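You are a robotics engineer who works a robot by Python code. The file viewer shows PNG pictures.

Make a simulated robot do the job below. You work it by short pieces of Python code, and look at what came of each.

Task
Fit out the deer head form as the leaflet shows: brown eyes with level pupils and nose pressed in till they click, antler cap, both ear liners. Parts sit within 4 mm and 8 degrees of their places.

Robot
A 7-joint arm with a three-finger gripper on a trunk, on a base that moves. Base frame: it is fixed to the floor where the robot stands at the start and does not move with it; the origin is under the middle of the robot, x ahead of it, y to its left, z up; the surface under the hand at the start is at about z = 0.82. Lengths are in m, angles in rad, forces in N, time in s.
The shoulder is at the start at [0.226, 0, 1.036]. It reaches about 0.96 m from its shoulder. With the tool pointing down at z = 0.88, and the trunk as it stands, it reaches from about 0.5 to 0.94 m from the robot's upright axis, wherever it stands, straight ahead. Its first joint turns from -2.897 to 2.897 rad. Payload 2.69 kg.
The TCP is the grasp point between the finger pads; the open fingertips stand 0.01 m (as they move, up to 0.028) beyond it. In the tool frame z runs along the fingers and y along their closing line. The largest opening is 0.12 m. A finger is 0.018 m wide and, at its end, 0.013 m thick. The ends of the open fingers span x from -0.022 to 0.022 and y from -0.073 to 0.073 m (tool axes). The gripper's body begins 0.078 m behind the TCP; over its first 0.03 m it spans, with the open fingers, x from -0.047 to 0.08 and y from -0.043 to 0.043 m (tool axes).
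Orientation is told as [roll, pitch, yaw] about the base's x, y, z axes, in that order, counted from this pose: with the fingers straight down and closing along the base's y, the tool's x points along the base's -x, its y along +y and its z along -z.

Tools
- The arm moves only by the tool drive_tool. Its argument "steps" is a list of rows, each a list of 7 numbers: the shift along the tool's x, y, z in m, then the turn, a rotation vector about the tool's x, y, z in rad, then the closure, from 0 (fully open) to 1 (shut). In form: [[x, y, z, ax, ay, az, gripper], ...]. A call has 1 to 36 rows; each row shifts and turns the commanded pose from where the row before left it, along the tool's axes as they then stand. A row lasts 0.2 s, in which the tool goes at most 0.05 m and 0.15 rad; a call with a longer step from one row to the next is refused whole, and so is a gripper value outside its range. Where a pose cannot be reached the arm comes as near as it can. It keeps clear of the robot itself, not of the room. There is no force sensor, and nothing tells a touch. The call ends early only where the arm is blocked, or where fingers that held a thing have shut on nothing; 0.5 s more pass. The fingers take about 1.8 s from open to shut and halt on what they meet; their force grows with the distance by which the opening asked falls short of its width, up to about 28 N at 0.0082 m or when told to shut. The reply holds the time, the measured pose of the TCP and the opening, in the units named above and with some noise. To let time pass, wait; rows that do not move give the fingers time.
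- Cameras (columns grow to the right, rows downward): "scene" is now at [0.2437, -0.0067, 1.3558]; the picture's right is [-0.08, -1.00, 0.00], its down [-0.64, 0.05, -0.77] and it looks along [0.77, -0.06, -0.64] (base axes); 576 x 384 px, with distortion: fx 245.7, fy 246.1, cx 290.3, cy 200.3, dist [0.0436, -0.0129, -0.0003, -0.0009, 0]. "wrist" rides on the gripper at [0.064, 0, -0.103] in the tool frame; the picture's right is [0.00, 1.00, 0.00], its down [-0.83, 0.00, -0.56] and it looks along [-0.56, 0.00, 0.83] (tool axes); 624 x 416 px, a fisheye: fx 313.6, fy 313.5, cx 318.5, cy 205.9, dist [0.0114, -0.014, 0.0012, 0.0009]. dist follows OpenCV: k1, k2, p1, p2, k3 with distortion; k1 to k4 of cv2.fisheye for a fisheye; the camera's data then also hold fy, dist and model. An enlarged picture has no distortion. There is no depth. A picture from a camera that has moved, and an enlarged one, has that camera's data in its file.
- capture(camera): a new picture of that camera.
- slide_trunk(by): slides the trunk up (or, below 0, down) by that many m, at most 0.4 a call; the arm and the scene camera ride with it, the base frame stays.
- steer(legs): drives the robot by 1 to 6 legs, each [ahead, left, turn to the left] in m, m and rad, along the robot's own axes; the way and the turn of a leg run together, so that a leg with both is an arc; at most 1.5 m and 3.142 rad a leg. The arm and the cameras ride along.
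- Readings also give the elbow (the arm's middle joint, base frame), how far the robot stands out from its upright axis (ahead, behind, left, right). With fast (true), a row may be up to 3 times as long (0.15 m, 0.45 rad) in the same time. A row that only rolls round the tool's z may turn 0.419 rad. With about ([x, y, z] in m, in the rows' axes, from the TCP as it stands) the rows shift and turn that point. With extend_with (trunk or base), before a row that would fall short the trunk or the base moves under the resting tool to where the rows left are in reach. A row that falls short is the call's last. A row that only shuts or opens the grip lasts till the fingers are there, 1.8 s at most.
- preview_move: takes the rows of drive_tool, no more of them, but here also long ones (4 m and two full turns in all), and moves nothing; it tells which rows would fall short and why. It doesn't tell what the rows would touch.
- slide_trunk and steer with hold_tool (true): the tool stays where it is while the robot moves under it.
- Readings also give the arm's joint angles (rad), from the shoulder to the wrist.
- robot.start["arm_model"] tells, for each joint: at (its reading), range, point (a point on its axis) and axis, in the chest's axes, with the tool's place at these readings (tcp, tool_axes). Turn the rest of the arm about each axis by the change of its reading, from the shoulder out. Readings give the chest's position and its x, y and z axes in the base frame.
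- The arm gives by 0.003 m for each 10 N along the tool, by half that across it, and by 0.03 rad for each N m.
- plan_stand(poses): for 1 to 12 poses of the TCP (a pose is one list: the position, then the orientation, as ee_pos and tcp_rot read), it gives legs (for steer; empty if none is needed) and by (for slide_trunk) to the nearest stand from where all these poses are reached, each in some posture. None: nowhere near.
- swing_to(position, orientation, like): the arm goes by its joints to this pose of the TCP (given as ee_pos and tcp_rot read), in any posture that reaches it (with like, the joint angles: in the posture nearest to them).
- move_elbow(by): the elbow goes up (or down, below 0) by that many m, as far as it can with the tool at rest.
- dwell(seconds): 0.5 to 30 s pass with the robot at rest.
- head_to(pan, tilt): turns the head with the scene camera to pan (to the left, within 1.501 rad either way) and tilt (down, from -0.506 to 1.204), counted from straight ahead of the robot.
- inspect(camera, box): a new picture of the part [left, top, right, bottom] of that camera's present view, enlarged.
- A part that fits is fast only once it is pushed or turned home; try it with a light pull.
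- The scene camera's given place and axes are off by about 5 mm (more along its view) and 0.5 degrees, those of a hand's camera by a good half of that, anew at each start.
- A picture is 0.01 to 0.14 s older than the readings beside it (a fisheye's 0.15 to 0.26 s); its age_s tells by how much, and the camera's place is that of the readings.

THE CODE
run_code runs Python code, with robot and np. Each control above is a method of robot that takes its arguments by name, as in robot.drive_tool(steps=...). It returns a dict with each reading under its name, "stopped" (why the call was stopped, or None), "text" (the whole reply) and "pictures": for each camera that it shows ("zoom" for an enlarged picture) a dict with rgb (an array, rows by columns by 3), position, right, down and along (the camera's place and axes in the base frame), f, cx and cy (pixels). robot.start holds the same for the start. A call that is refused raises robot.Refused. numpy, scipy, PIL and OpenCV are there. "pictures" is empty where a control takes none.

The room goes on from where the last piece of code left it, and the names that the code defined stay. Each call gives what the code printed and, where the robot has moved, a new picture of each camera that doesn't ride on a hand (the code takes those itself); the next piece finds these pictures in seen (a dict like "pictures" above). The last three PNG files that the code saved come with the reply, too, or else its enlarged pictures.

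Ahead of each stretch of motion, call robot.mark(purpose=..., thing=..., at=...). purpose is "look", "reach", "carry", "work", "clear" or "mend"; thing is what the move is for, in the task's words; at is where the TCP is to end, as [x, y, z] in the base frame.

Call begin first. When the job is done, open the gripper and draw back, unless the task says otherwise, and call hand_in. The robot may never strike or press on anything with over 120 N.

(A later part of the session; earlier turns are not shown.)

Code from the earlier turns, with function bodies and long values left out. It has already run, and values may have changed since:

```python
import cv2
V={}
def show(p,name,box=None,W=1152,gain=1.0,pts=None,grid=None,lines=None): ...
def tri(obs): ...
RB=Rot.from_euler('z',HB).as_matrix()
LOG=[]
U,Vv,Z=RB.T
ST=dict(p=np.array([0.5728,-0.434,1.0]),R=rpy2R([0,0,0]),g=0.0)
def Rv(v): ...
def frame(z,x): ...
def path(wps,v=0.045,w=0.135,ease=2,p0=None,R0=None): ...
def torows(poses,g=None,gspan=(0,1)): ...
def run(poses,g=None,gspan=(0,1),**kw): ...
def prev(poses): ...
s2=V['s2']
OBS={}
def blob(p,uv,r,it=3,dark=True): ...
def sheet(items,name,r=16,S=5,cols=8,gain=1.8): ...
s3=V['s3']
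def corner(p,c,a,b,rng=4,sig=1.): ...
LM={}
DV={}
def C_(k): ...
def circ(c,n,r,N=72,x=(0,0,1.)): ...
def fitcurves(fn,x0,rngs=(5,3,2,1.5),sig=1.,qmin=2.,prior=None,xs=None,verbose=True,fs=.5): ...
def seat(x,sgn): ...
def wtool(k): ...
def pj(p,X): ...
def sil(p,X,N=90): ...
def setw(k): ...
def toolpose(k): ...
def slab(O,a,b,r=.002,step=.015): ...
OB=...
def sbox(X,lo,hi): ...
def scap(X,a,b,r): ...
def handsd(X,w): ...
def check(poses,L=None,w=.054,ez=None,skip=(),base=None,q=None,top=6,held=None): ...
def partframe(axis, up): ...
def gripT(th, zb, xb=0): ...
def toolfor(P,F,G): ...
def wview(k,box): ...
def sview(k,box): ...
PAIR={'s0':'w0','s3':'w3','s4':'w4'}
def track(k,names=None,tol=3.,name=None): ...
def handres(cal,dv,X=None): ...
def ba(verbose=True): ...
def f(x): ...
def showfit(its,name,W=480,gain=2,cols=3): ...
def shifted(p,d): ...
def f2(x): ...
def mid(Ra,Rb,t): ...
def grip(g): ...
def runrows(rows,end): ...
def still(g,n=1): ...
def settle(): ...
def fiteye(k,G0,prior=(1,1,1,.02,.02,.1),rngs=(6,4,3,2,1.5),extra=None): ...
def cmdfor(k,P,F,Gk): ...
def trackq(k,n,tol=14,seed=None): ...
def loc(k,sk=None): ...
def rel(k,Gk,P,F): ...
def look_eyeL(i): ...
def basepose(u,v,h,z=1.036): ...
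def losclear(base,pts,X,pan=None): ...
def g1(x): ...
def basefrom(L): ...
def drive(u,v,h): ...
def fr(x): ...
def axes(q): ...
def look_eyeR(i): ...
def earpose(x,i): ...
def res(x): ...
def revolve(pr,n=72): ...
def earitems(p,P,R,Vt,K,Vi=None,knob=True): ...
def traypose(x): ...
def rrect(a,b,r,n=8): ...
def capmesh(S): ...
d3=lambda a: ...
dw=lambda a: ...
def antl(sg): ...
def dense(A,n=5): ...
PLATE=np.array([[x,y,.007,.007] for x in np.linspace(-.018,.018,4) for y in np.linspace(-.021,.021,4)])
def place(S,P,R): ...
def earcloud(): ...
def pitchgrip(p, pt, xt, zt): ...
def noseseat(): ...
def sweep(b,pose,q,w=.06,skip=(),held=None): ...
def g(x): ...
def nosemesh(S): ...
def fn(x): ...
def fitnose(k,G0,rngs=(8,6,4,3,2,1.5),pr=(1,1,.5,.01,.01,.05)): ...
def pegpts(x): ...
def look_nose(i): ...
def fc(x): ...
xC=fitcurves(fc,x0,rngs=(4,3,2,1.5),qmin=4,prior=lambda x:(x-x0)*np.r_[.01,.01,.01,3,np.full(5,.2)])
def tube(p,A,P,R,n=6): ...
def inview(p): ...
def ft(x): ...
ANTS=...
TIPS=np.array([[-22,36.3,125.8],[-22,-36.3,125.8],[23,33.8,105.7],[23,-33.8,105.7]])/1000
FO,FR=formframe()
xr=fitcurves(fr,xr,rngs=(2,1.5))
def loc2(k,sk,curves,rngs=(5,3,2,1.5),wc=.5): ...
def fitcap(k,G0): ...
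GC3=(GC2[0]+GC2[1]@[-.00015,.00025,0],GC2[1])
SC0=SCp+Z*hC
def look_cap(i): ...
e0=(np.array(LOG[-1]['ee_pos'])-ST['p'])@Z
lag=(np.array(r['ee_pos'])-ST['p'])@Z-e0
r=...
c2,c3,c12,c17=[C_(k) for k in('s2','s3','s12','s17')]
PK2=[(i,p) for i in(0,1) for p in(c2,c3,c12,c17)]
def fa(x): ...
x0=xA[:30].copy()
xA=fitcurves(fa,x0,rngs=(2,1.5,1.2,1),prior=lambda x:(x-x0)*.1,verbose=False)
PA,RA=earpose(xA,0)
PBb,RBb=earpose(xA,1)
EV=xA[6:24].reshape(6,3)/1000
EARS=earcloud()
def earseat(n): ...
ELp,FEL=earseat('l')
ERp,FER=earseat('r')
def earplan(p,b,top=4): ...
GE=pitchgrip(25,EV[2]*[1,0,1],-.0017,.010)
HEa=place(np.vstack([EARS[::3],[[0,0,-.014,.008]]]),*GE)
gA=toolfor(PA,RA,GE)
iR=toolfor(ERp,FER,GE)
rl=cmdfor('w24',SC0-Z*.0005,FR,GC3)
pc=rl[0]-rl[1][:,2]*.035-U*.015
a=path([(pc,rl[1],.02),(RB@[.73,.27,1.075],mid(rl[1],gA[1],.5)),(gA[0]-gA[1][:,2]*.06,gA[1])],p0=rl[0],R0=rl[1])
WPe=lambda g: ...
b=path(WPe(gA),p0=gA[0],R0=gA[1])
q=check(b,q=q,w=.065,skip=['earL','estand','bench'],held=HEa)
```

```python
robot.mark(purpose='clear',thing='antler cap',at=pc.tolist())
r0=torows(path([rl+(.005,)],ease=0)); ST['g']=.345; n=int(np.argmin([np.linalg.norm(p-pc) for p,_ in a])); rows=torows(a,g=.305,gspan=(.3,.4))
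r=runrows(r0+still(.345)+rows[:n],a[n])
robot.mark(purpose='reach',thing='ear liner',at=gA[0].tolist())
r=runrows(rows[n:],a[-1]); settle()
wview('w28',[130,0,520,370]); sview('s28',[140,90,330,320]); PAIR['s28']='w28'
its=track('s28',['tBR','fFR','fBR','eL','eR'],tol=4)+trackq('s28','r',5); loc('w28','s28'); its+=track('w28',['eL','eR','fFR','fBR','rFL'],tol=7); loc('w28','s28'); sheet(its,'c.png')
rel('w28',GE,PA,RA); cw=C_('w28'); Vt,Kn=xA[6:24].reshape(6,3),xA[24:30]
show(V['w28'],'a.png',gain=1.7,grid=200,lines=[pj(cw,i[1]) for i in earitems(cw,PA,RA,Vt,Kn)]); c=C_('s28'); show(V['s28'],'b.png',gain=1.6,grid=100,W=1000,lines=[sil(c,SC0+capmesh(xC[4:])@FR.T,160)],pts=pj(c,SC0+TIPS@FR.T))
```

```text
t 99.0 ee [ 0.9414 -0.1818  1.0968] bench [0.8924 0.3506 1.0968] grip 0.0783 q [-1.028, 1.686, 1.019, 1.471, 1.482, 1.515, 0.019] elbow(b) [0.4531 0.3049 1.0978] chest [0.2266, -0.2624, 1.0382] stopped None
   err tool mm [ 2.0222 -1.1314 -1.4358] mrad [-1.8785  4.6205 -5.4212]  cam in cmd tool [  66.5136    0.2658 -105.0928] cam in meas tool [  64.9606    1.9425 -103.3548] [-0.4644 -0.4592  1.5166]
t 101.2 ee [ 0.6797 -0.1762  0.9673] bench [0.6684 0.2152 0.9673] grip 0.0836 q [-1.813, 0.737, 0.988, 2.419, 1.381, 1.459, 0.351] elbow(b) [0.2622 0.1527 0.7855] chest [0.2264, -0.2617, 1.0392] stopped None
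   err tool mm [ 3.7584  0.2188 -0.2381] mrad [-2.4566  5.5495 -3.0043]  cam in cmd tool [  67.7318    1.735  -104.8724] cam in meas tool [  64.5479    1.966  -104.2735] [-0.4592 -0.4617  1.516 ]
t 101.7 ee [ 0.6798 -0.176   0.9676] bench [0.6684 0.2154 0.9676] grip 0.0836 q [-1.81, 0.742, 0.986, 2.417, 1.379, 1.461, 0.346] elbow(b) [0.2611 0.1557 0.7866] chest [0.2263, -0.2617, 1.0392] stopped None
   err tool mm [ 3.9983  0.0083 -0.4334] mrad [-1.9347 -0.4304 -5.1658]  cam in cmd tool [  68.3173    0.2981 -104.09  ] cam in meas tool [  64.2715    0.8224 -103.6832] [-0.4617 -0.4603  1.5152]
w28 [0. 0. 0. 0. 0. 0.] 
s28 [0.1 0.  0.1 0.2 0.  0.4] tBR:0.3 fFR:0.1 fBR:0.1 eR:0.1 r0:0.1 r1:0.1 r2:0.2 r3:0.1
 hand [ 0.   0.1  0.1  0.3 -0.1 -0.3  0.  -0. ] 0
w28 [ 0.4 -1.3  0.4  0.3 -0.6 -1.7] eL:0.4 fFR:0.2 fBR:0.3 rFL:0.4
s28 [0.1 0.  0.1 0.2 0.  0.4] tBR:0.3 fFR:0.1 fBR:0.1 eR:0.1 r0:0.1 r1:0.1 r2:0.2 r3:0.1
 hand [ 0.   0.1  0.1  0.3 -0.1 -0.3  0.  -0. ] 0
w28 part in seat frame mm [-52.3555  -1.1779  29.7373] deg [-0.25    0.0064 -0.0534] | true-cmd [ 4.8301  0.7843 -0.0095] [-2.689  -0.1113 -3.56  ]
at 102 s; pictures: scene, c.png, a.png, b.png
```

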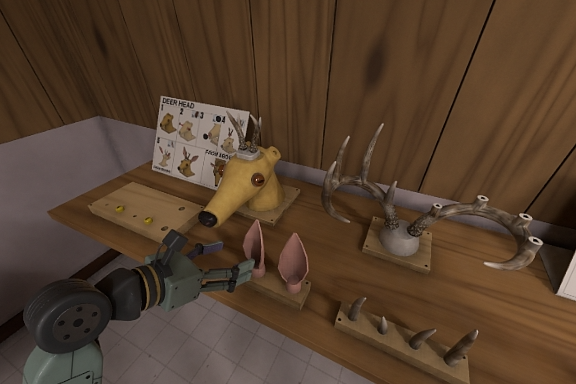

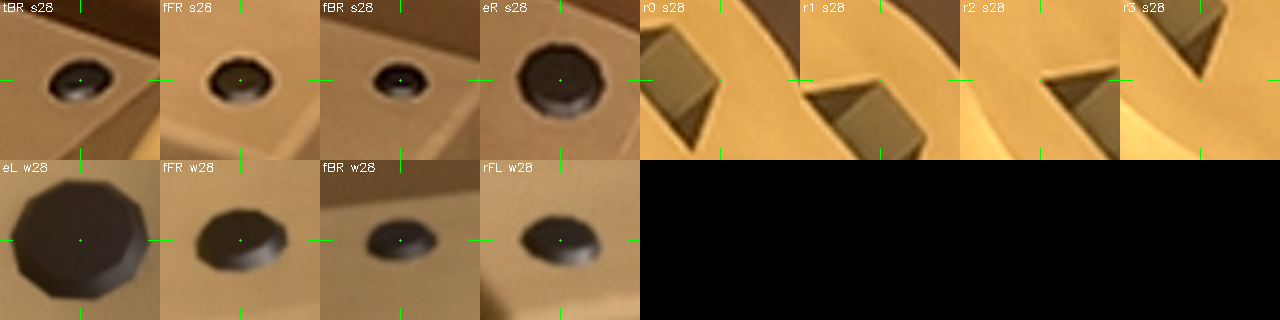

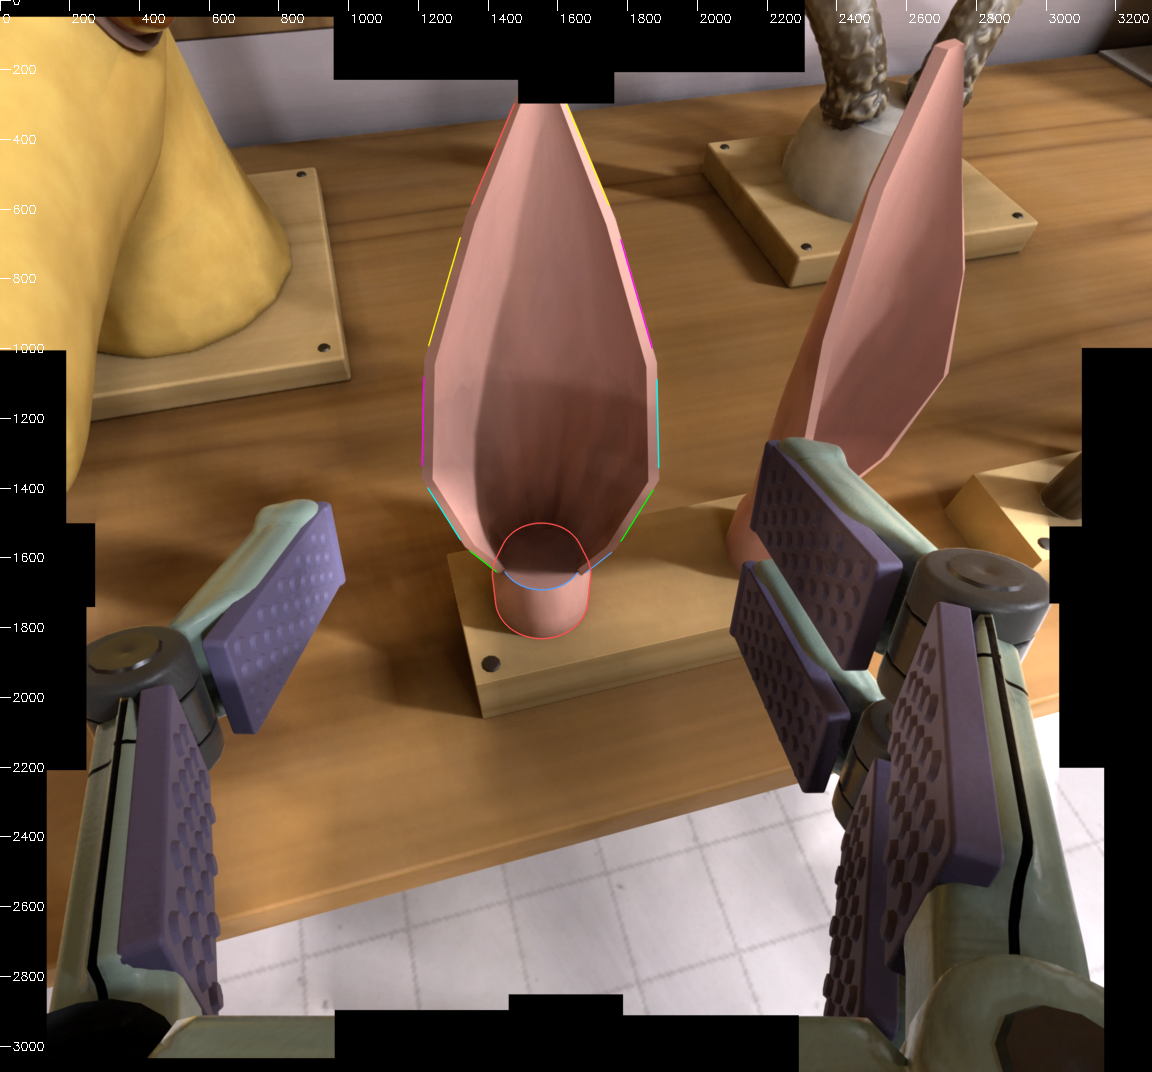

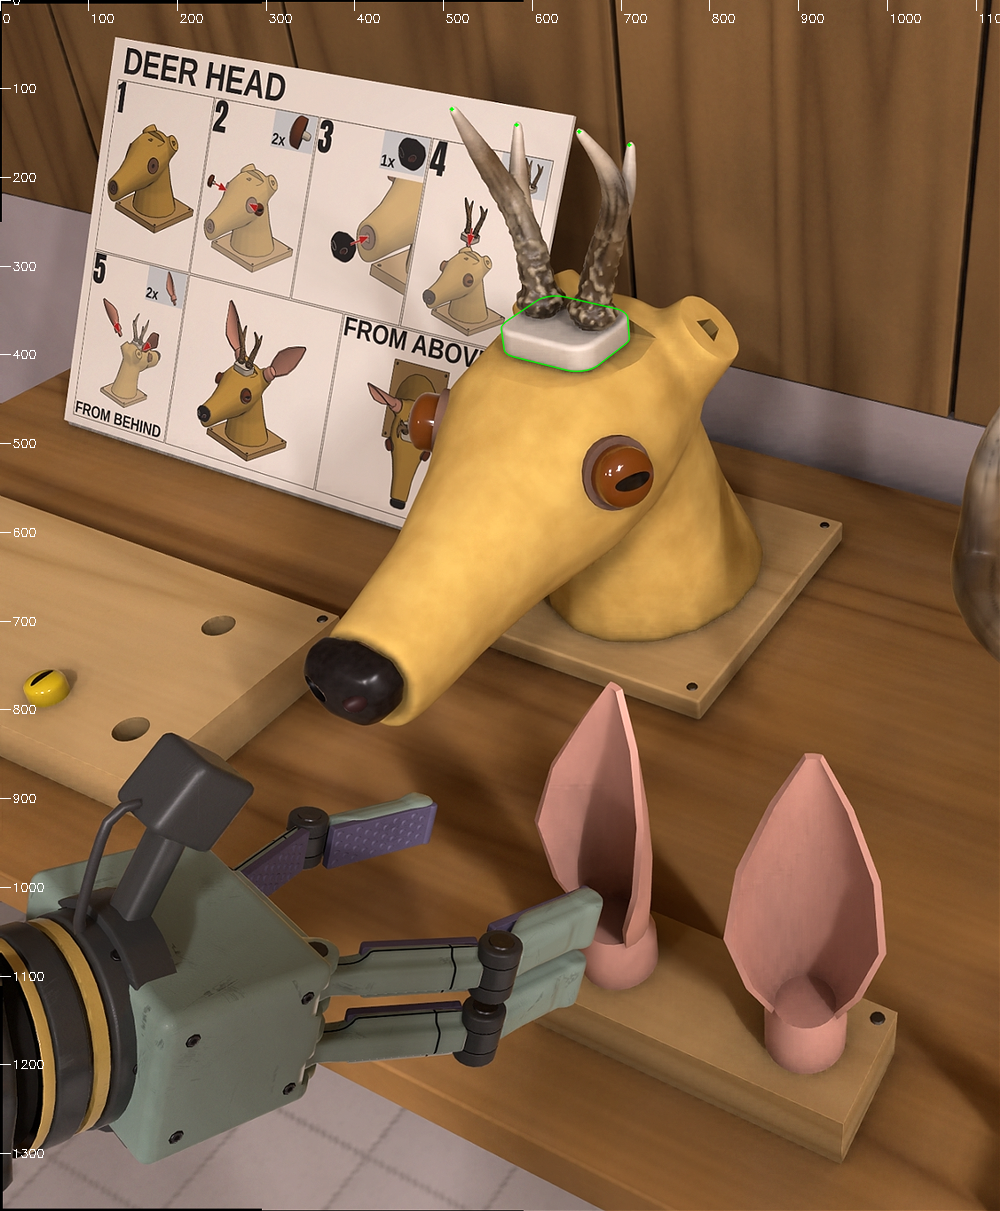

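```python
gp=cmdfor('w28',PA,RA,GE); pp=path([cmdfor('w28',PA-gA[1][:,2]*.03,RA,GE)+(.02,),gp+(.018,)])
r=runrows(torows(pp,g=0.35,gspan=(.5,1))+still(1.0,2),pp[-1])
def fitear(k,G0,rngs=(8,6,4,3,2,1.5),sk=None):
    p=wtool(k)
    def g(x):
        R=Rv(x[3:])@G0[1]; c=G0[0]+G0[1]@[0,0,.08]+x[:3]/1000-R@[0,0,.08]; its=earitems(p,c,R,Vt,Kn); its=[it for j,it in enumerate(its) if j not in(4,9)]
        for j in(3,7): its[j]=(p,its[j][1][:4])
        return its
    x=fitcurves(g,np.zeros(6),rngs=rngs,prior=lambda x:np.tile(x/np.array([1,1,1,.02,.03,.02])*.3,3),xs=[1,1,1,.02,.02,.02]); R=Rv(x[3:])@G0[1]; c=G0[0]+G0[1]@[0,0,.08]+x[:3]/1000-R@[0,0,.08]
    print('ear in hand: shift at grip',x[:3],'deg',np.degrees(x[3:]),'root shift (ear axes)',G0[1].T@(c-G0[0])*1e3); return (c,R),g(x)
wview('w29',[150,0,500,370]); DV['w29']=DV['w28'].copy(); its=track('w29',['eL','eR','fFR','fBR','rFL'],tol=7); loc('w29'); rel('w29',GE,PA,RA)
tp,tR=toolpose('w29'); GE0=(tR.T@(PA-tp),tR.T@RA); G29,i29=fitear('w29',GE0); show(V['w29'],'a.png',gain=1.7,W=1000,lines=[pj(i[0],i[1]) for i in i29])
```

```text
t 104.4 ee [ 0.7154 -0.2118  0.9373] bench [0.7176 0.2043 0.9373] grip 0.064 q [-1.738, 0.681, 1.103, 2.421, 1.56, 1.398, 0.34] elbow(b) [0.2899 0.1532 0.7719] chest [0.2263, -0.2617, 1.0391] stopped None
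   err tool mm [ 2.6991 -0.2622 -1.889 ] mrad [-3.1355  5.432  -6.5773]  cam in cmd tool [  66.9236   -1.4117 -104.8099] cam in meas tool [  64.7878   -0.4031 -102.5729] [-0.4605 -0.4614  1.5169]
w29 [ 1.4 -1.8  0.1  0.4  5.6 -2.8] eL:0.5 fFR:0.2 fBR:0.7 rFL:0.5
w29 part in seat frame mm [ 0.0675  0.7608 -0.6331] deg [-0.2674 -0.0843 -0.0824] | true-cmd [ 4.2018 -0.421   0.22  ] [-5.9626  1.3605 -7.1844]
n 155 mad px 0.13 sd [0.0084 0.0026 0.009  0.0003 0.0002 0.0002]
ear in hand: shift at grip [ 0.2948 -0.5679  0.2897] deg [-0.465  -0.3742 -0.3023] root shift (ear axes) [-0.1354 -0.0861  0.1471]
at 104 s; pictures: scene, a.png
```

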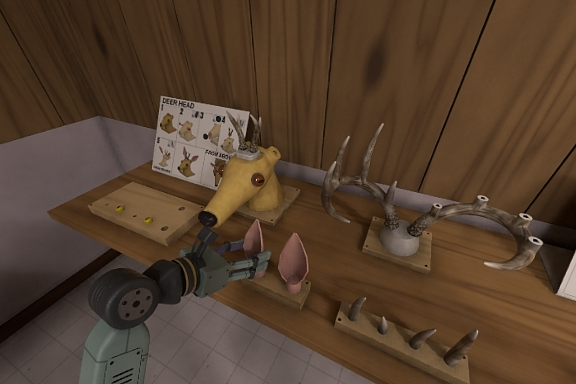

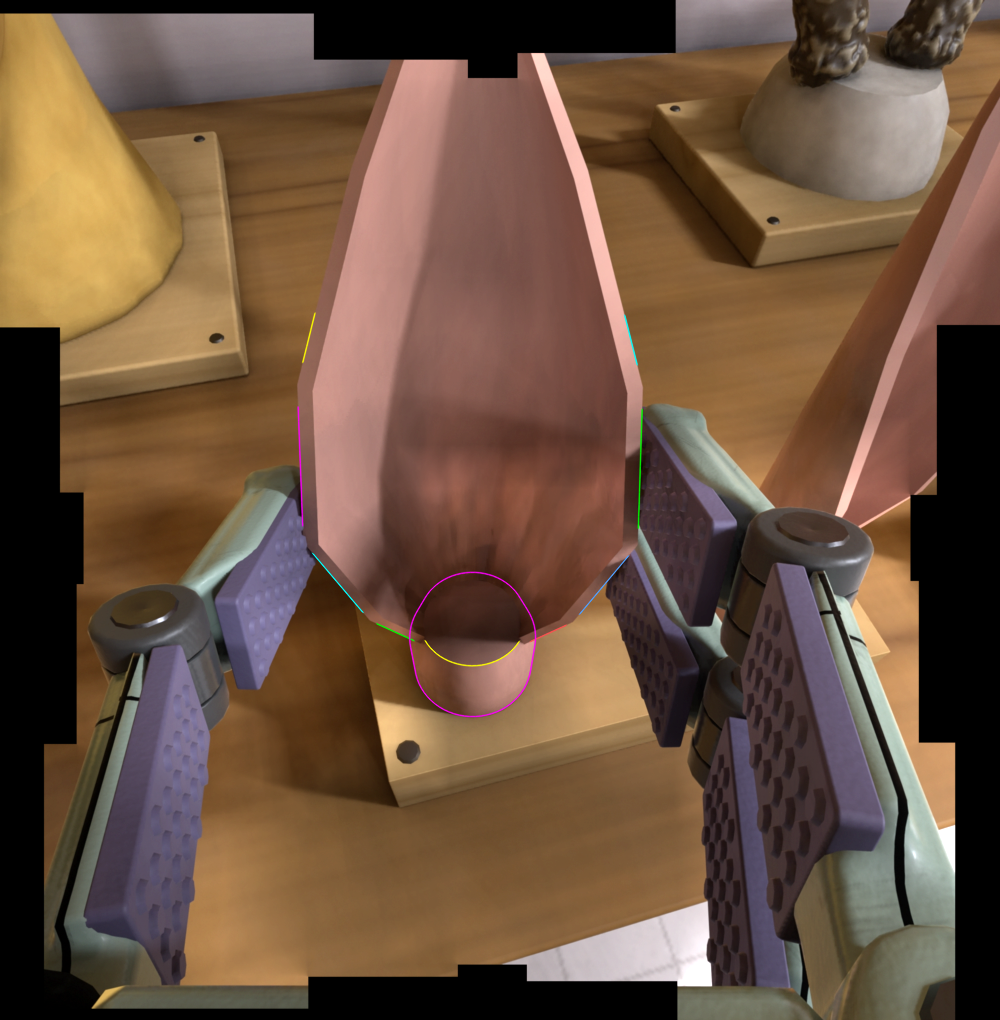

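```python
iR=toolfor(ERp,FER,G29); robot.mark(purpose='carry',thing='ear liner',at=iR[0].tolist())
iR=(iR[0]-Z*.003,iR[1])
b=path(WPe((ST['p'],ST['R']))); check(b,w=.065,skip=['earL','estand','bench'],held=HEa); assert min(v[0] for v in check.best.values())>.012
r=run(b); settle()
wview('w30',[60,0,560,380]); sview('s30',[170,60,360,300]); PAIR['s30']='w30'
G30,i30=fitear('w30',G29,rngs=(14,10,8,6,4,3,2,1.5)); cw=C_('w30')
show(V['w30'],'a.png',gain=1.7,W=1300,grid=200,lines=[pj(i[0],i[1]) for i in i30]+[pj(cw,circ(ERp,FER[:,2],.02137))]); show(V['s30'],'b.png',gain=1.6,W=900)
```

```text
ik err 0.0000 lim 0.14 q [-0.82  1.7   1.18  1.92  2.32  1.3  -0.22] elbow [0.529 0.289 1.1  ] wrist [0.821 0.113 1.22 ]
   stubs/held 20@14, earR/fingers 23@2, eyes/held 29@10, form/held 34@14, rack/fingers 40@15, earR/held 42@0
t 108.0 ee [ 0.9691 -0.3663  1.1307] bench [1.0146 0.2097 1.1307] grip 0.064 q [-0.819, 1.707, 1.173, 1.909, 2.307, 1.297, -0.22] elbow(b) [0.5269 0.2876 1.1013] chest [0.2264, -0.2617, 1.0392] stopped None
   err tool mm [ 2.3031 -4.8428 -1.3648] mrad [ 0.791   1.707  -8.2557]  cam in cmd tool [  67.2956   -4.468  -105.2156] cam in meas tool [  65.1647    0.8299 -103.7402] [-0.4605 -0.4626  1.5184]
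t 108.5 ee [ 0.969  -0.3662  1.1304] bench [1.0144 0.2097 1.1304] grip 0.064 q [-0.819, 1.707, 1.173, 1.909, 2.307, 1.297, -0.22] elbow(b) [0.5269 0.2876 1.1013] chest [0.2264, -0.2617, 1.0392] stopped None
   err tool mm [ 2.027  -4.6601 -1.3451] mrad [ 0.791   1.707  -8.2557]  cam in cmd tool [  67.0376   -4.3225 -105.1048] cam in meas tool [  65.183     0.793  -103.6491] [-0.4616 -0.4624  1.5186]
n 156 mad px 0.13 sd [0.0082 0.0026 0.009  0.0003 0.0002 0.0002]
ear in hand: shift at grip [-0.0708  0.0162  0.0315] deg [-0.0109 -0.0336 -0.0246] root shift (ear axes) [-0.0475 -0.0537 -0.0775]
at 108 s; pictures: scene, a.png, b.png
```

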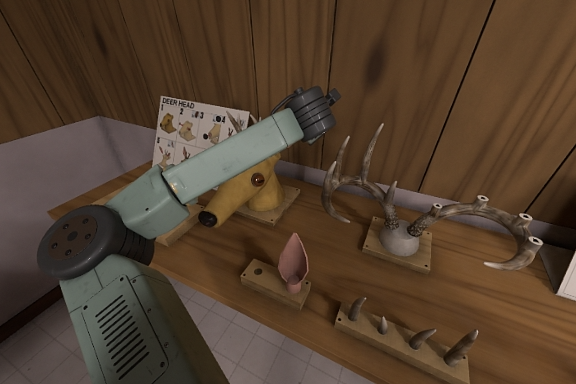

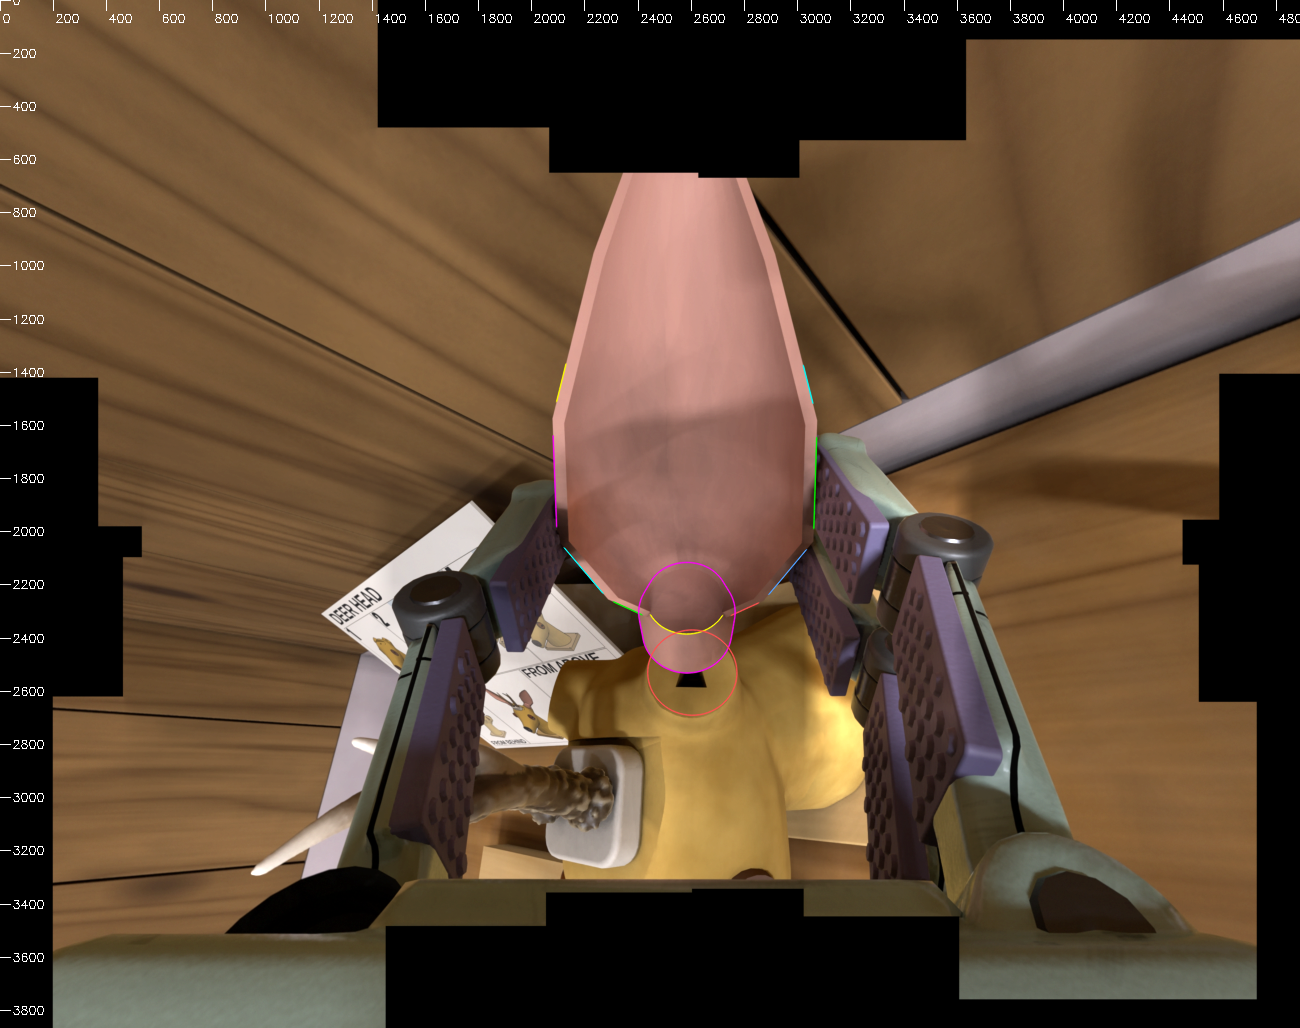

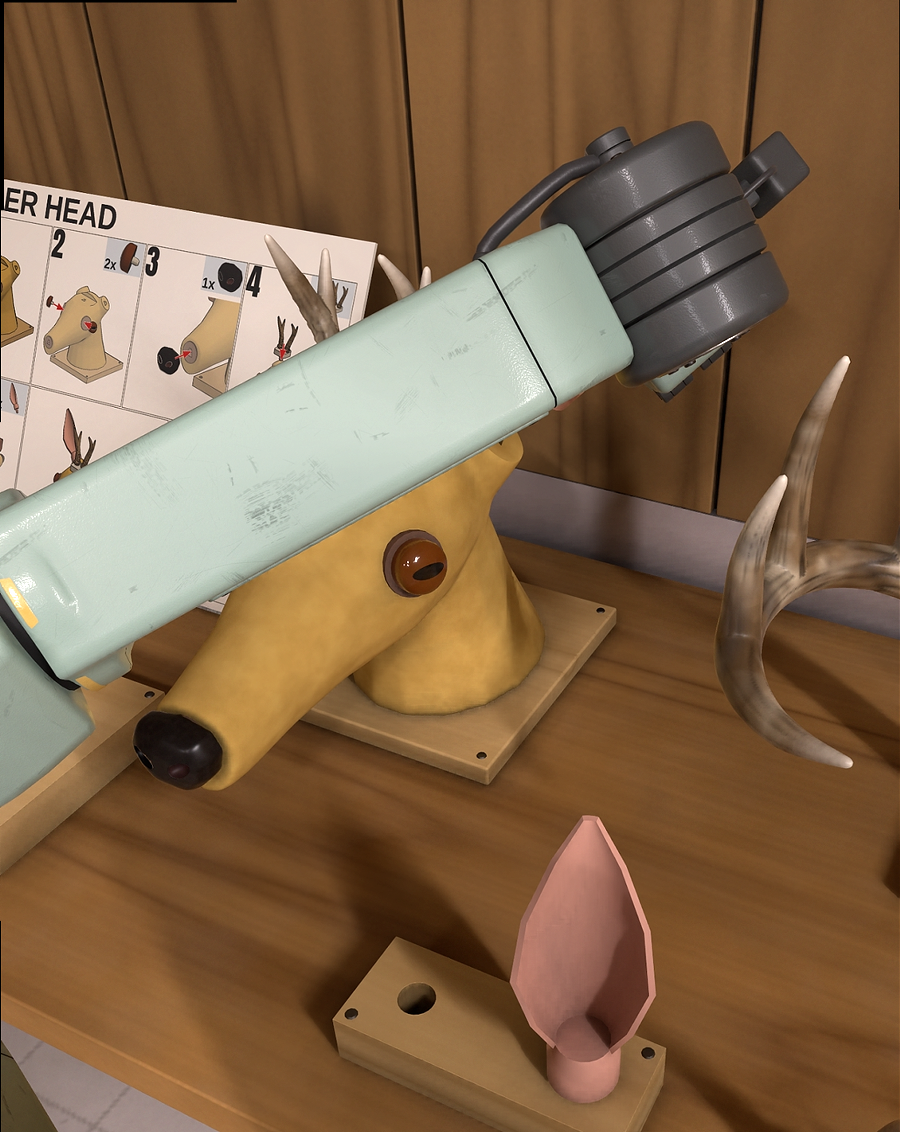

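```python
w30=V['w30']; sc=w30['rgb'].shape[1]/1300; c2,c3,c28=C_('s2'),C_('s3'),C_('s28')
k28=V['s28']['rgb'].shape[1]/1000
LM['lfTR'],e=tri([(c2,corner(s2,(1069,184),(900,160),(1040,296),3)),(c3,corner(s3,(1087,429),(900,433),(1095,570),3)),(c28,corner(V['s28'],np.array([576,115])*k28,np.array([300,68])*k28,np.array([572,140])*k28,3))]); print(e)
LM['lfTL'],e=tri([(c2,corner(s2,(545,108),(700,130),(520,234),3)),(c28,corner(V['s28'],np.array([115,37])*k28,np.array([300,68])*k28,np.array([95,190])*k28,3)),(c3,corner(s3,(246,447),(450,443),(252,485),3))]); print(e)
def fcs(x): return [(c28,sil(c28,SC0+FR@[x[0],x[1],0]/1000+capmesh(xC[4:])@(FR@Rv([0,0,x[2]])).T,160),dict(sign=1,w=(.6,.2,-1.1)))]
xs_=fitcurves(fcs,np.zeros(3),rngs=(2,1.5,1),qmin=4); print('cap on form',xs_)
def holefront(k,n,seed2,seed3):
    c=C_(k); P=pj(c,[LM[n+str(i)] for i in range(4)]); P=P+((np.array(seed2)+seed3)/2-(P[2]+P[3])/2)
    for rg in (5,2.5):
        a_=corner(c,P[2],P[3],P[2]+(P[1]-P[2])*.5,rg,1.5); b_=corner(c,P[3],P[2],P[3]+(P[0]-P[3])*.5,rg,1.5); P=P+((a_+b_)/2-(P[2]+P[3])/2)
    OBS[n+'2',k]=a_;OBS[n+'3',k]=b_
holefront('w30','r',np.array([707,687])*sc,np.array([676,687])*sc)
OBS['lfTR','w30']=corner(w30,np.array([472,501])*sc,np.array([420,540])*sc,np.array([490,520])*sc,8,2); OBS['lfTL','w30']=corner(w30,np.array([322,614])*sc,np.array([370,578])*sc,np.array([355,646])*sc,8,2)
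loc('w30'); rel('w30',G30,ERp,FER)
def capcurve(c): return [(c,sil(c,SC0+FR@[xs_[0],xs_[1],0]/1000+capmesh(xC[4:])@FR.T,160),dict(sign=1,w=(.6,.2,-1.1)))]
its=loc2('w30',None,capcurve,rngs=(4,3,2)); rel('w30',G30,ERp,FER); cw=C_('w30')
sheet([(n,k,uv) for (n,k),uv in OBS.items() if k=='w30']+[('tip','w30',u,60) for u in pj(cw,SC0+TIPS[[1,3]]@FR.T)],'c.png')
showfit([(cw,its[0][1]),(cw,circ(ERp,FER[:,2],.02137))],'a.png',W=1000,gain=2.2)
# leaflet top view check
c4=C_('s4'); im=show(c4,None,box=[850,300,1060,520],W=1050,gain=1.6); 
src=np.float32([(FR.T@(LM[n]-FO))[:2] for n in('fBL','fBR','fFL','fFR')]); dst=np.float32([blob(c4,u,3.5) for u in[(909,325.5),(991,323.5),(913.5,419),(992,416.5)]]); Hh=cv2.getPerspectiveTransform(src,dst)
Ls=[cv2.perspectiveTransform(np.float32(((P+np.r_[EV,EV[::-1]*[1,-1,1]]@F.T-FO)@FR)[None,:,:2]),Hh)[0] for P,F in[(ERp,FER),(ELp,FEL)]]
show(c4,'b.png',box=[850,300,1060,520],W=1050,gain=1.6,lines=Ls,pts=dst)
```

```text
[0.0002 0.0001 0.0002]
[0.0003 0.0001 0.0002]
n 101 mad px 0.26 sd [0.0374 0.0402 0.0032]
cap on form [-0.087  -0.3188 -0.0135]
w30 [ 0.8 -1.3  0.4 -0.8  1.3  1.3] r2:0.2 r3:0.4 lfTR:1.9 lfTL:1.4
w30 part in seat frame mm [ 1.1844  2.1411 45.8974] deg [-0.3636  0.0773  0.2392] | true-cmd [ 3.2319 -4.6789 -0.426 ] [ 1.352  -0.8013 -7.0701]
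w30 [ 1.4 -0.6 -0.6 -1.  -0.5  1.5] pts [[0.1, 0.2], [0.4, 0.0], [-0.0, -4.2], [-0.2, 0.6]] hand 
w30 part in seat frame mm [ 1.5766  2.1784 44.6162] deg [-0.3332  0.0222  0.3196] | true-cmd [ 2.1773 -4.6355  0.3958] [ 2.8514  0.1561 -7.1739]
at 108 s; pictures: c.png, a.png, b.png
```

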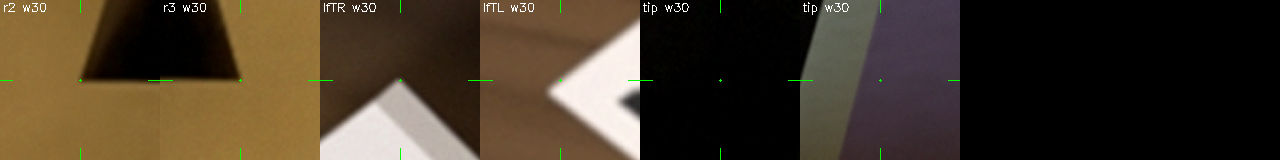

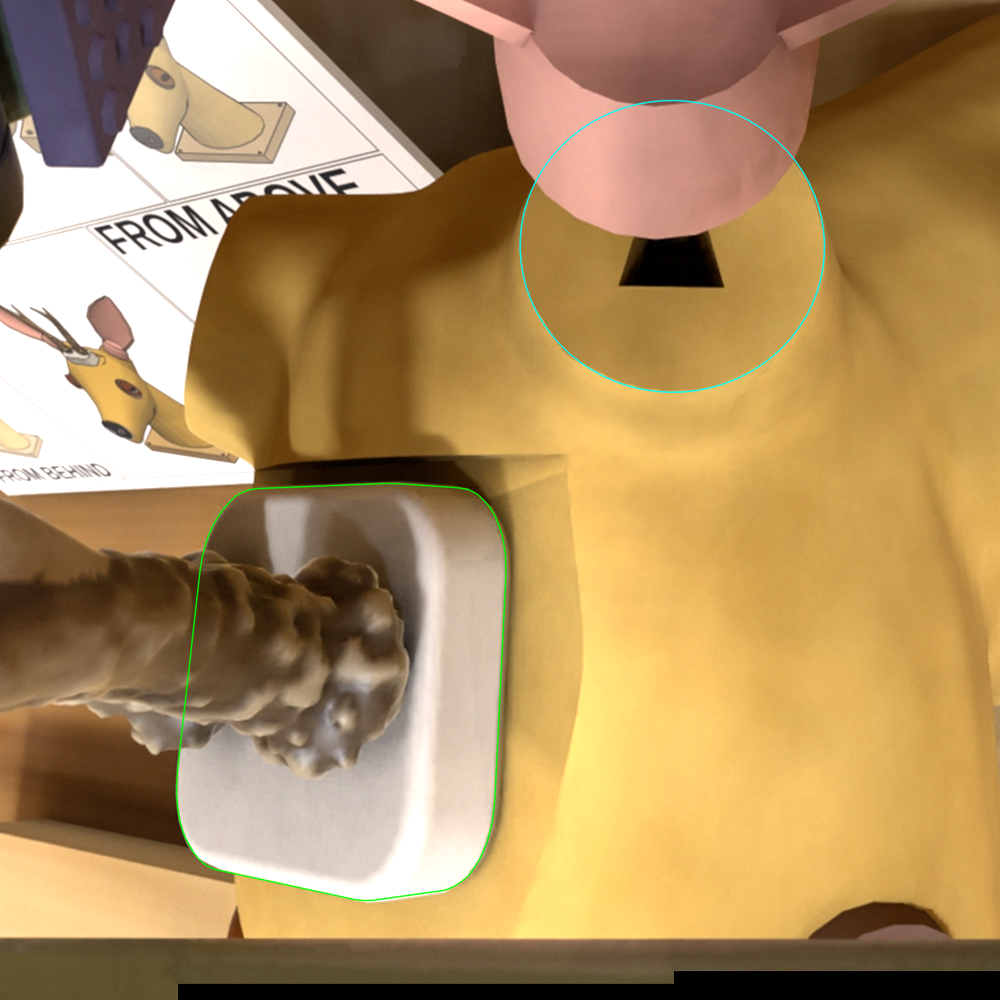

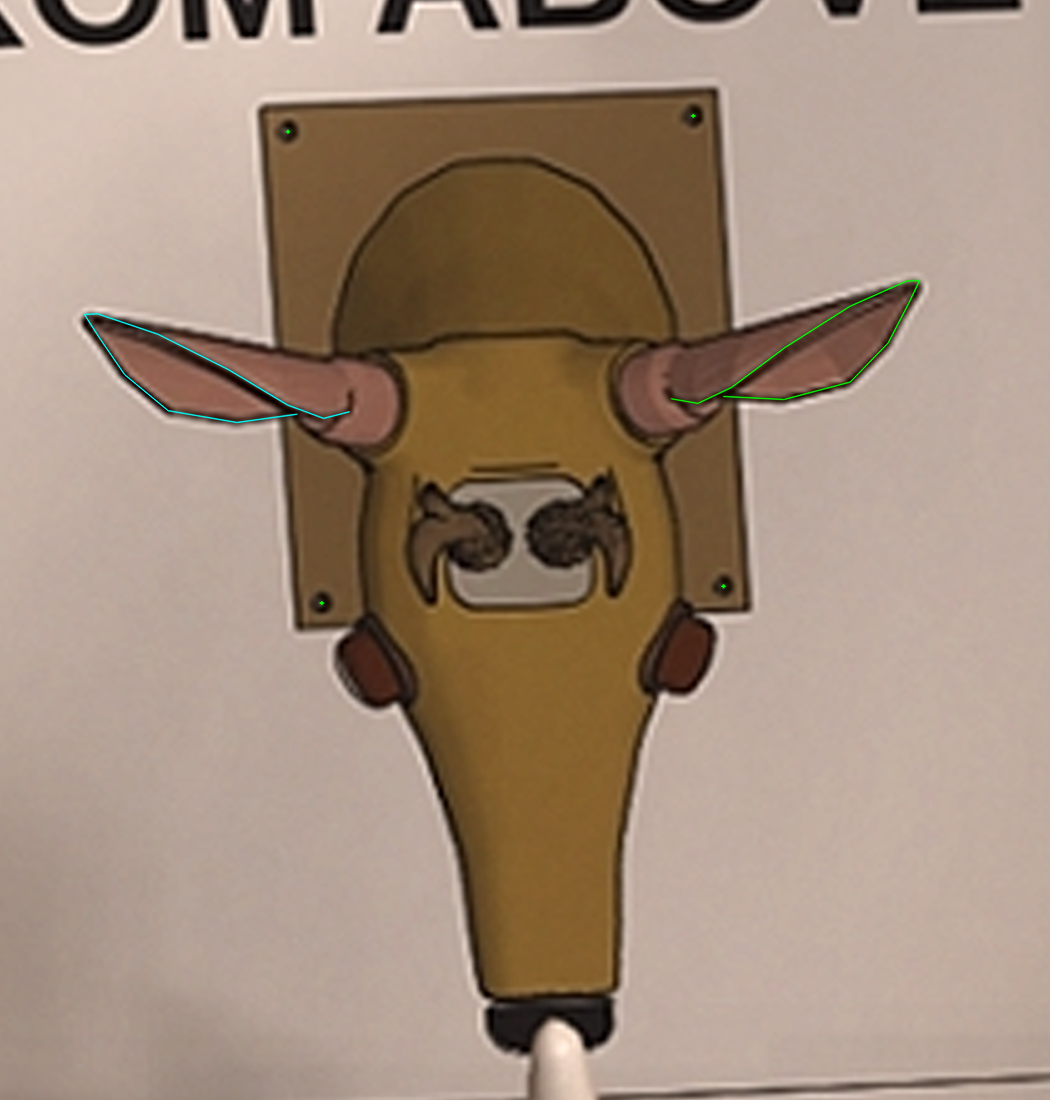

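```python
print(ST)
print(rel('w30',G30,ERp,FER))
```

```text
{'p': array([ 0.9681, -0.3676,  1.1254]), 'R': array([[ 0.1814, -0.3717,  0.9105],
       [-0.7788, -0.6195, -0.0978],
       [ 0.6004, -0.6914, -0.4019]]), 'g': 1.0}
w30 part in seat frame mm [ 1.5766  2.1784 44.6162] deg [-0.3332  0.0222  0.3196] | true-cmd [ 2.1773 -4.6355  0.3958] [ 2.8514  0.1561 -7.1739]
None
at 108 s; pictures: none, as the robot has not moved
```

```python
pp=path([cmdfor('w30',ERp+FER[:,2]*.035,FER,G30)+(.012,), cmdfor('w30',ERp+FER[:,2]*.025,FER,G30)+(.01,)],ease=1)
print(len(pp)); prev(pp); check(pp,w=.035,skip=('earL',)); print(list(OB))
```

```text
4
3 rows; every row is in reach
 ik err 0.0000 lim 0.46 q [-0.85  1.68  1.2   1.94  2.33  1.27 -0.21] elbow [0.518 0.294 1.089] wrist [0.816 0.124 1.205]
   rack/body 48@0, rack/fingers 51@0, rack/cam 58@3, rack/ring 60@2, rack/wrist 63@3, cap/thumb 71@3
['cap', 'earL', 'earR', 'rack', 'form', 'leaflet', 'tray', 'bench', 'nose', 'tines', 'desk', 'wall', 'eyes', 'estand', 'stubs']
at 108 s; pictures: scene
```

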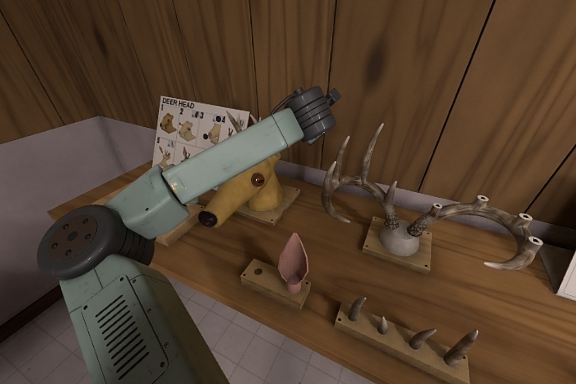

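```python
robot.mark(purpose='carry',thing='ear liner',at=toolfor(ERp,FER,G30)[0].tolist())
run(pp); settle()
wview('w31',[150,0,500,380]); DV['w31']=DV['w30'].copy()
its=loc2('w31',None,capcurve)
G31,its2=fitear('w31',G30,rngs=(4,3,2,1.5))
rel('w31',G31,ERp,FER); rel('w31',G30,ERp,FER)
c=C_('w31')
show(c,'a.png',gain=1.8,lines=[pj(c,its[0][1]),pj(c,[LM['r%d'%(i%4)] for i in range(5)])]+[pj(it[0],it[1]) for it in its2])
show(c,'b.png',gain=1.8)
```

```text
t 109.5 ee [ 0.9693 -0.3543  1.1132] bench [1.0083 0.2199 1.1132] grip 0.064 q [-0.853, 1.677, 1.192, 1.934, 2.323, 1.267, -0.204] elbow(b) [0.519  0.2926 1.0883] chest [0.2264, -0.2617, 1.0392] stopped None
   err tool mm [ 0.9758 -2.8727 -2.0061] mrad [ 1.0502  2.47   -3.6004]  cam in cmd tool [  67.9838   -3.3674 -106.2629] cam in meas tool [  67.2669   -0.3624 -104.0906] [-0.4617 -0.4579  1.5172]
t 110.0 ee [ 0.9694 -0.354   1.1129] bench [1.0082 0.2202 1.1129] grip 0.064 q [-0.853, 1.677, 1.192, 1.934, 2.325, 1.267, -0.204] elbow(b) [0.519  0.2926 1.0883] chest [0.2264, -0.2617, 1.0392] stopped None
   err tool mm [ 0.5799 -2.8858 -1.824 ] mrad [ 1.0502  2.47   -3.6004]  cam in cmd tool [  67.588    -3.3805 -106.0808] cam in meas tool [  67.2669   -0.3624 -104.0906] [-0.4614 -0.458   1.5172]
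w31 [ 2.   0.2 -0.4  0.5  0.6  1.2] pts  hand 
n 155 mad px 0.15 sd [0.0094 0.003  0.0103 0.0004 0.0002 0.0002]
ear in hand: shift at grip [ 0.0153  0.0003 -0.0143] deg [0.0303 0.0213 0.0185] root shift (ear axes) [0.0231 0.0409 0.0199]
w31 part in seat frame mm [-0.1476 -0.4247 24.4029] deg [ 0.2215 -0.1621 -0.2097] | true-cmd [ 1.3836 -3.9808  0.3165] [ 0.6104  2.6406 -2.47  ]
w31 part in seat frame mm [-0.1708 -0.4654 24.3828] deg [ 0.1921 -0.1406 -0.2296] | true-cmd [ 1.3836 -3.9808  0.3165] [ 0.6104  2.6406 -2.47  ]
at 110 s; pictures: scene, a.png, b.png
```

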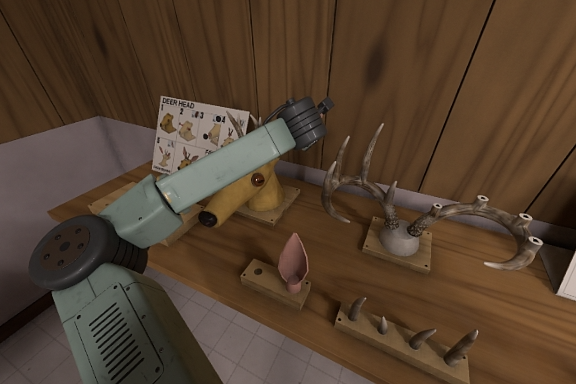

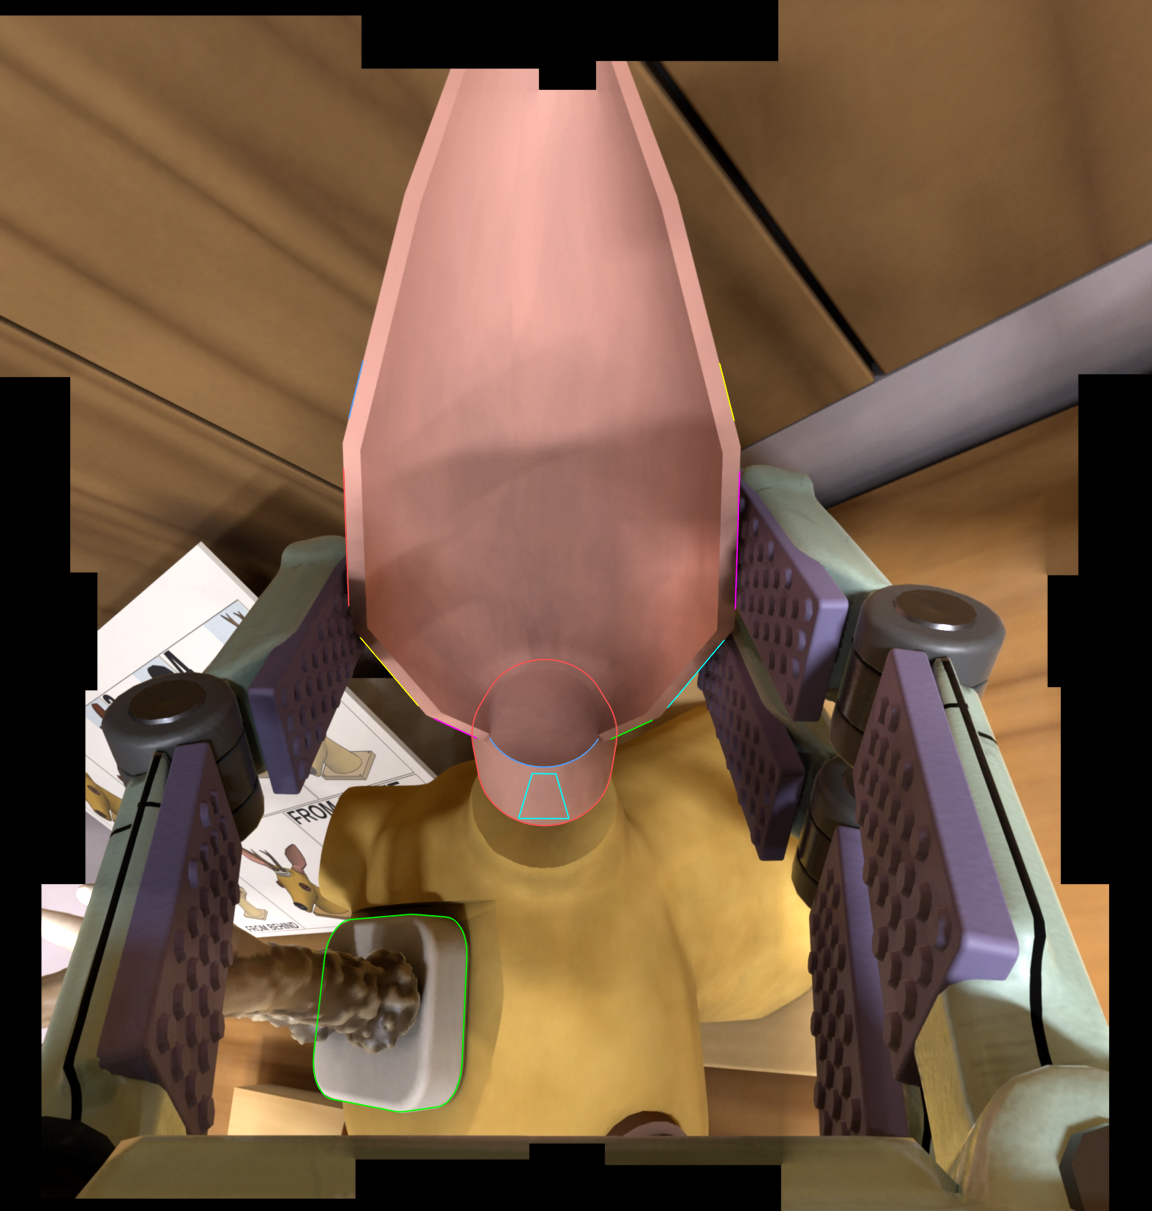

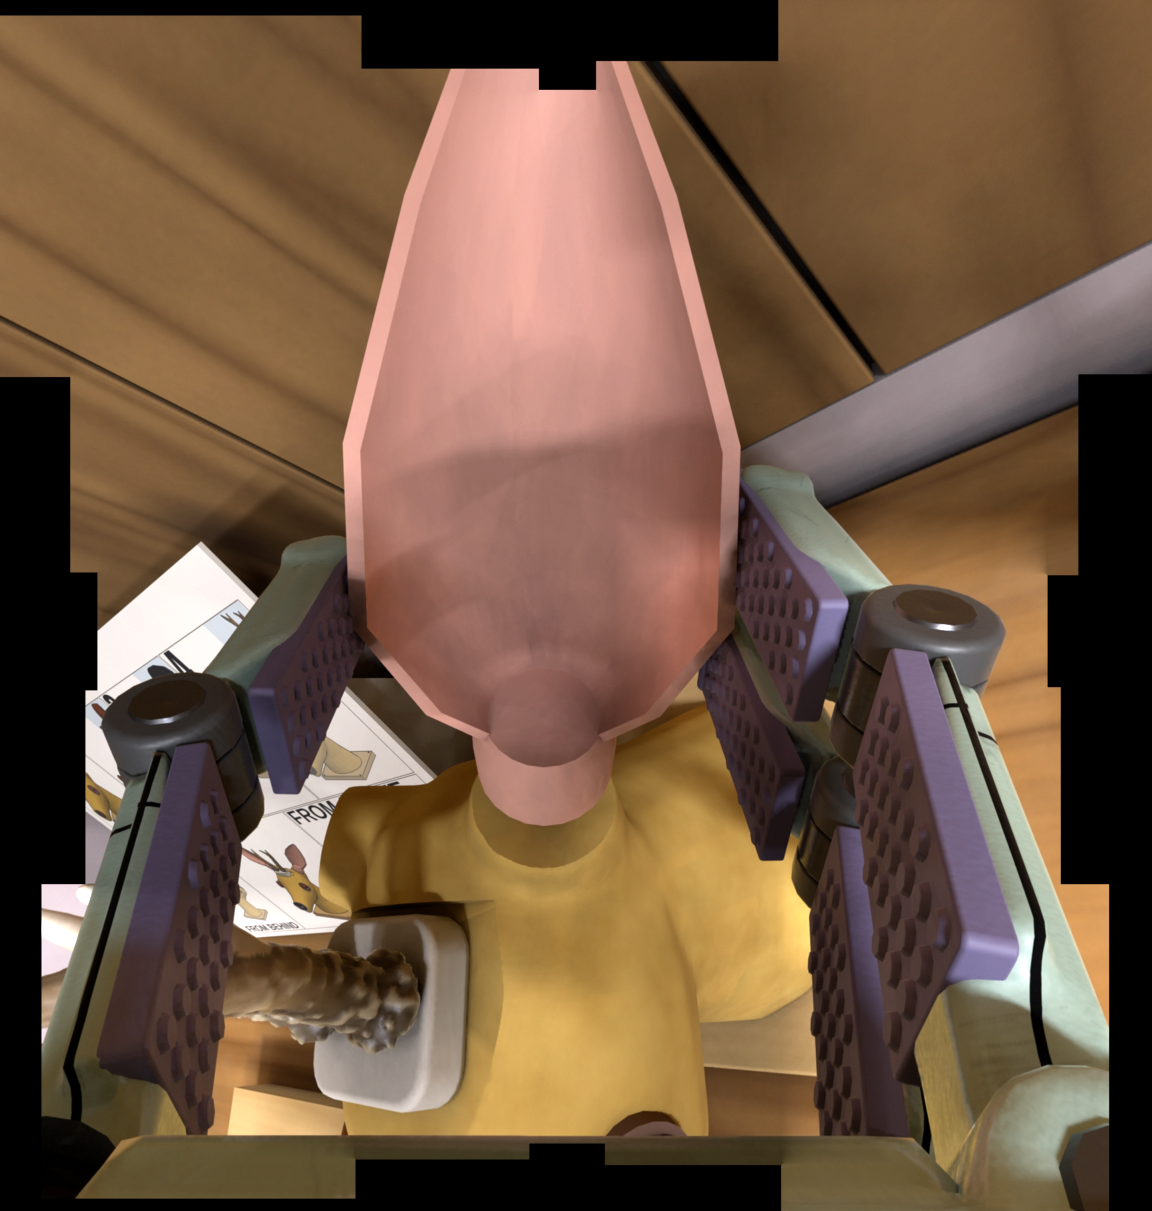

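```python
def lag(F):
    return F.T@(np.array(LOG[-1]['ee_pos'])-ST['p'])*1e3
e0=lag(FER); PE=ERp+FER[:,0]*.0003
robot.mark(purpose='work',thing='ear liner',at=toolfor(ERp,FER,G31)[0].tolist())
run(path([cmdfor('w31',PE+FER[:,2]*.0205,FER,G31)+(.004,),cmdfor('w31',PE+FER[:,2]*.011,FER,G31)+(.004,)],ease=0))
d=lag(FER)-e0; print('lag',d)
if d[2]<3:
    run(path([cmdfor('w31',PE-FER[:,2]*.004,FER,G31)+(.004,)],ease=1)); settle(); print('lag',lag(FER)-e0)
wview('w32',[150,0,500,380]); DV['w32']=DV['w31'].copy()
its=loc2('w32',None,capcurve)
G32,its2=fitear('w32',G31)
rel('w32',G32,ERp,FER)
c=C_('w32')
show(c,'a.png',gain=1.8,lines=[pj(c,its[0][1])]+[pj(it[0],it[1]) for it in its2])
```

```text
t 111.1 ee [ 0.9738 -0.3456  1.1051] bench [1.0075 0.2297 1.1051] grip 0.064 q [-0.869, 1.662, 1.204, 1.937, 2.34, 1.255, -0.204] elbow(b) [0.5125 0.2959 1.0829] chest [0.2264, -0.2616, 1.0392] stopped None
   err tool mm [ 2.0151 -3.7109 -1.6755] mrad [ 2.725   0.0996 -3.9254]  cam in cmd tool [  67.4341   -2.7257 -104.1119] cam in meas tool [  65.4254    0.9629 -102.4326] [-0.4624 -0.4606  1.5171]
lag [0.7259 0.8195 1.2394]
t 112.5 ee [ 0.9779 -0.3374  1.0967] bench [1.0065 0.2388 1.0967] grip 0.064 q [-0.89, 1.639, 1.215, 1.943, 2.349, 1.229, -0.188] elbow(b) [0.5032 0.2983 1.0753] chest [0.2259, -0.2619, 1.0393] stopped None
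   err tool mm [ 4.9717 -4.5682 -1.6065] mrad [-1.6716  7.3289 -2.0319]  cam in cmd tool [  69.125    -4.1573 -105.6733] cam in meas tool [  64.9131    0.7156 -103.5929] [-0.4623 -0.4613  1.5155]
t 113.0 ee [ 0.9778 -0.3374  1.0967] bench [1.0065 0.2387 1.0967] grip 0.064 q [-0.89, 1.639, 1.215, 1.943, 2.347, 1.229, -0.188] elbow(b) [0.5032 0.2983 1.0753] chest [0.226, -0.2618, 1.0392] stopped None
   err tool mm [ 4.9535 -4.5309 -1.6975] mrad [-3.6716  7.331  -2.0245]  cam in cmd tool [  69.125    -4.1573 -105.6733] cam in meas tool [  64.9308    0.8852 -103.5003] [-0.4611 -0.4624  1.5154]
lag [1.9315 1.627  3.923 ]
w32 [ 0.4 -0.  -0.3 -0.8  0.4  1. ] pts  hand 
n 154 mad px 0.14 sd [0.0088 0.0028 0.0097 0.0003 0.0002 0.0002]
ear in hand: shift at grip [-0.0128 -0.0008 -0.0093] deg [-0.0017 -0.0157 -0.0064] root shift (ear axes) [-0.0356 -0.0084 -0.0078]
w32 part in seat frame mm [ 0.1682 -0.1312 -0.2016] deg [-0.039  -0.1618 -0.1521] | true-cmd [ 4.6538 -3.9763 -1.5676] [-2.0488  5.749  -1.8838]
at 113 s; pictures: scene, a.png
```

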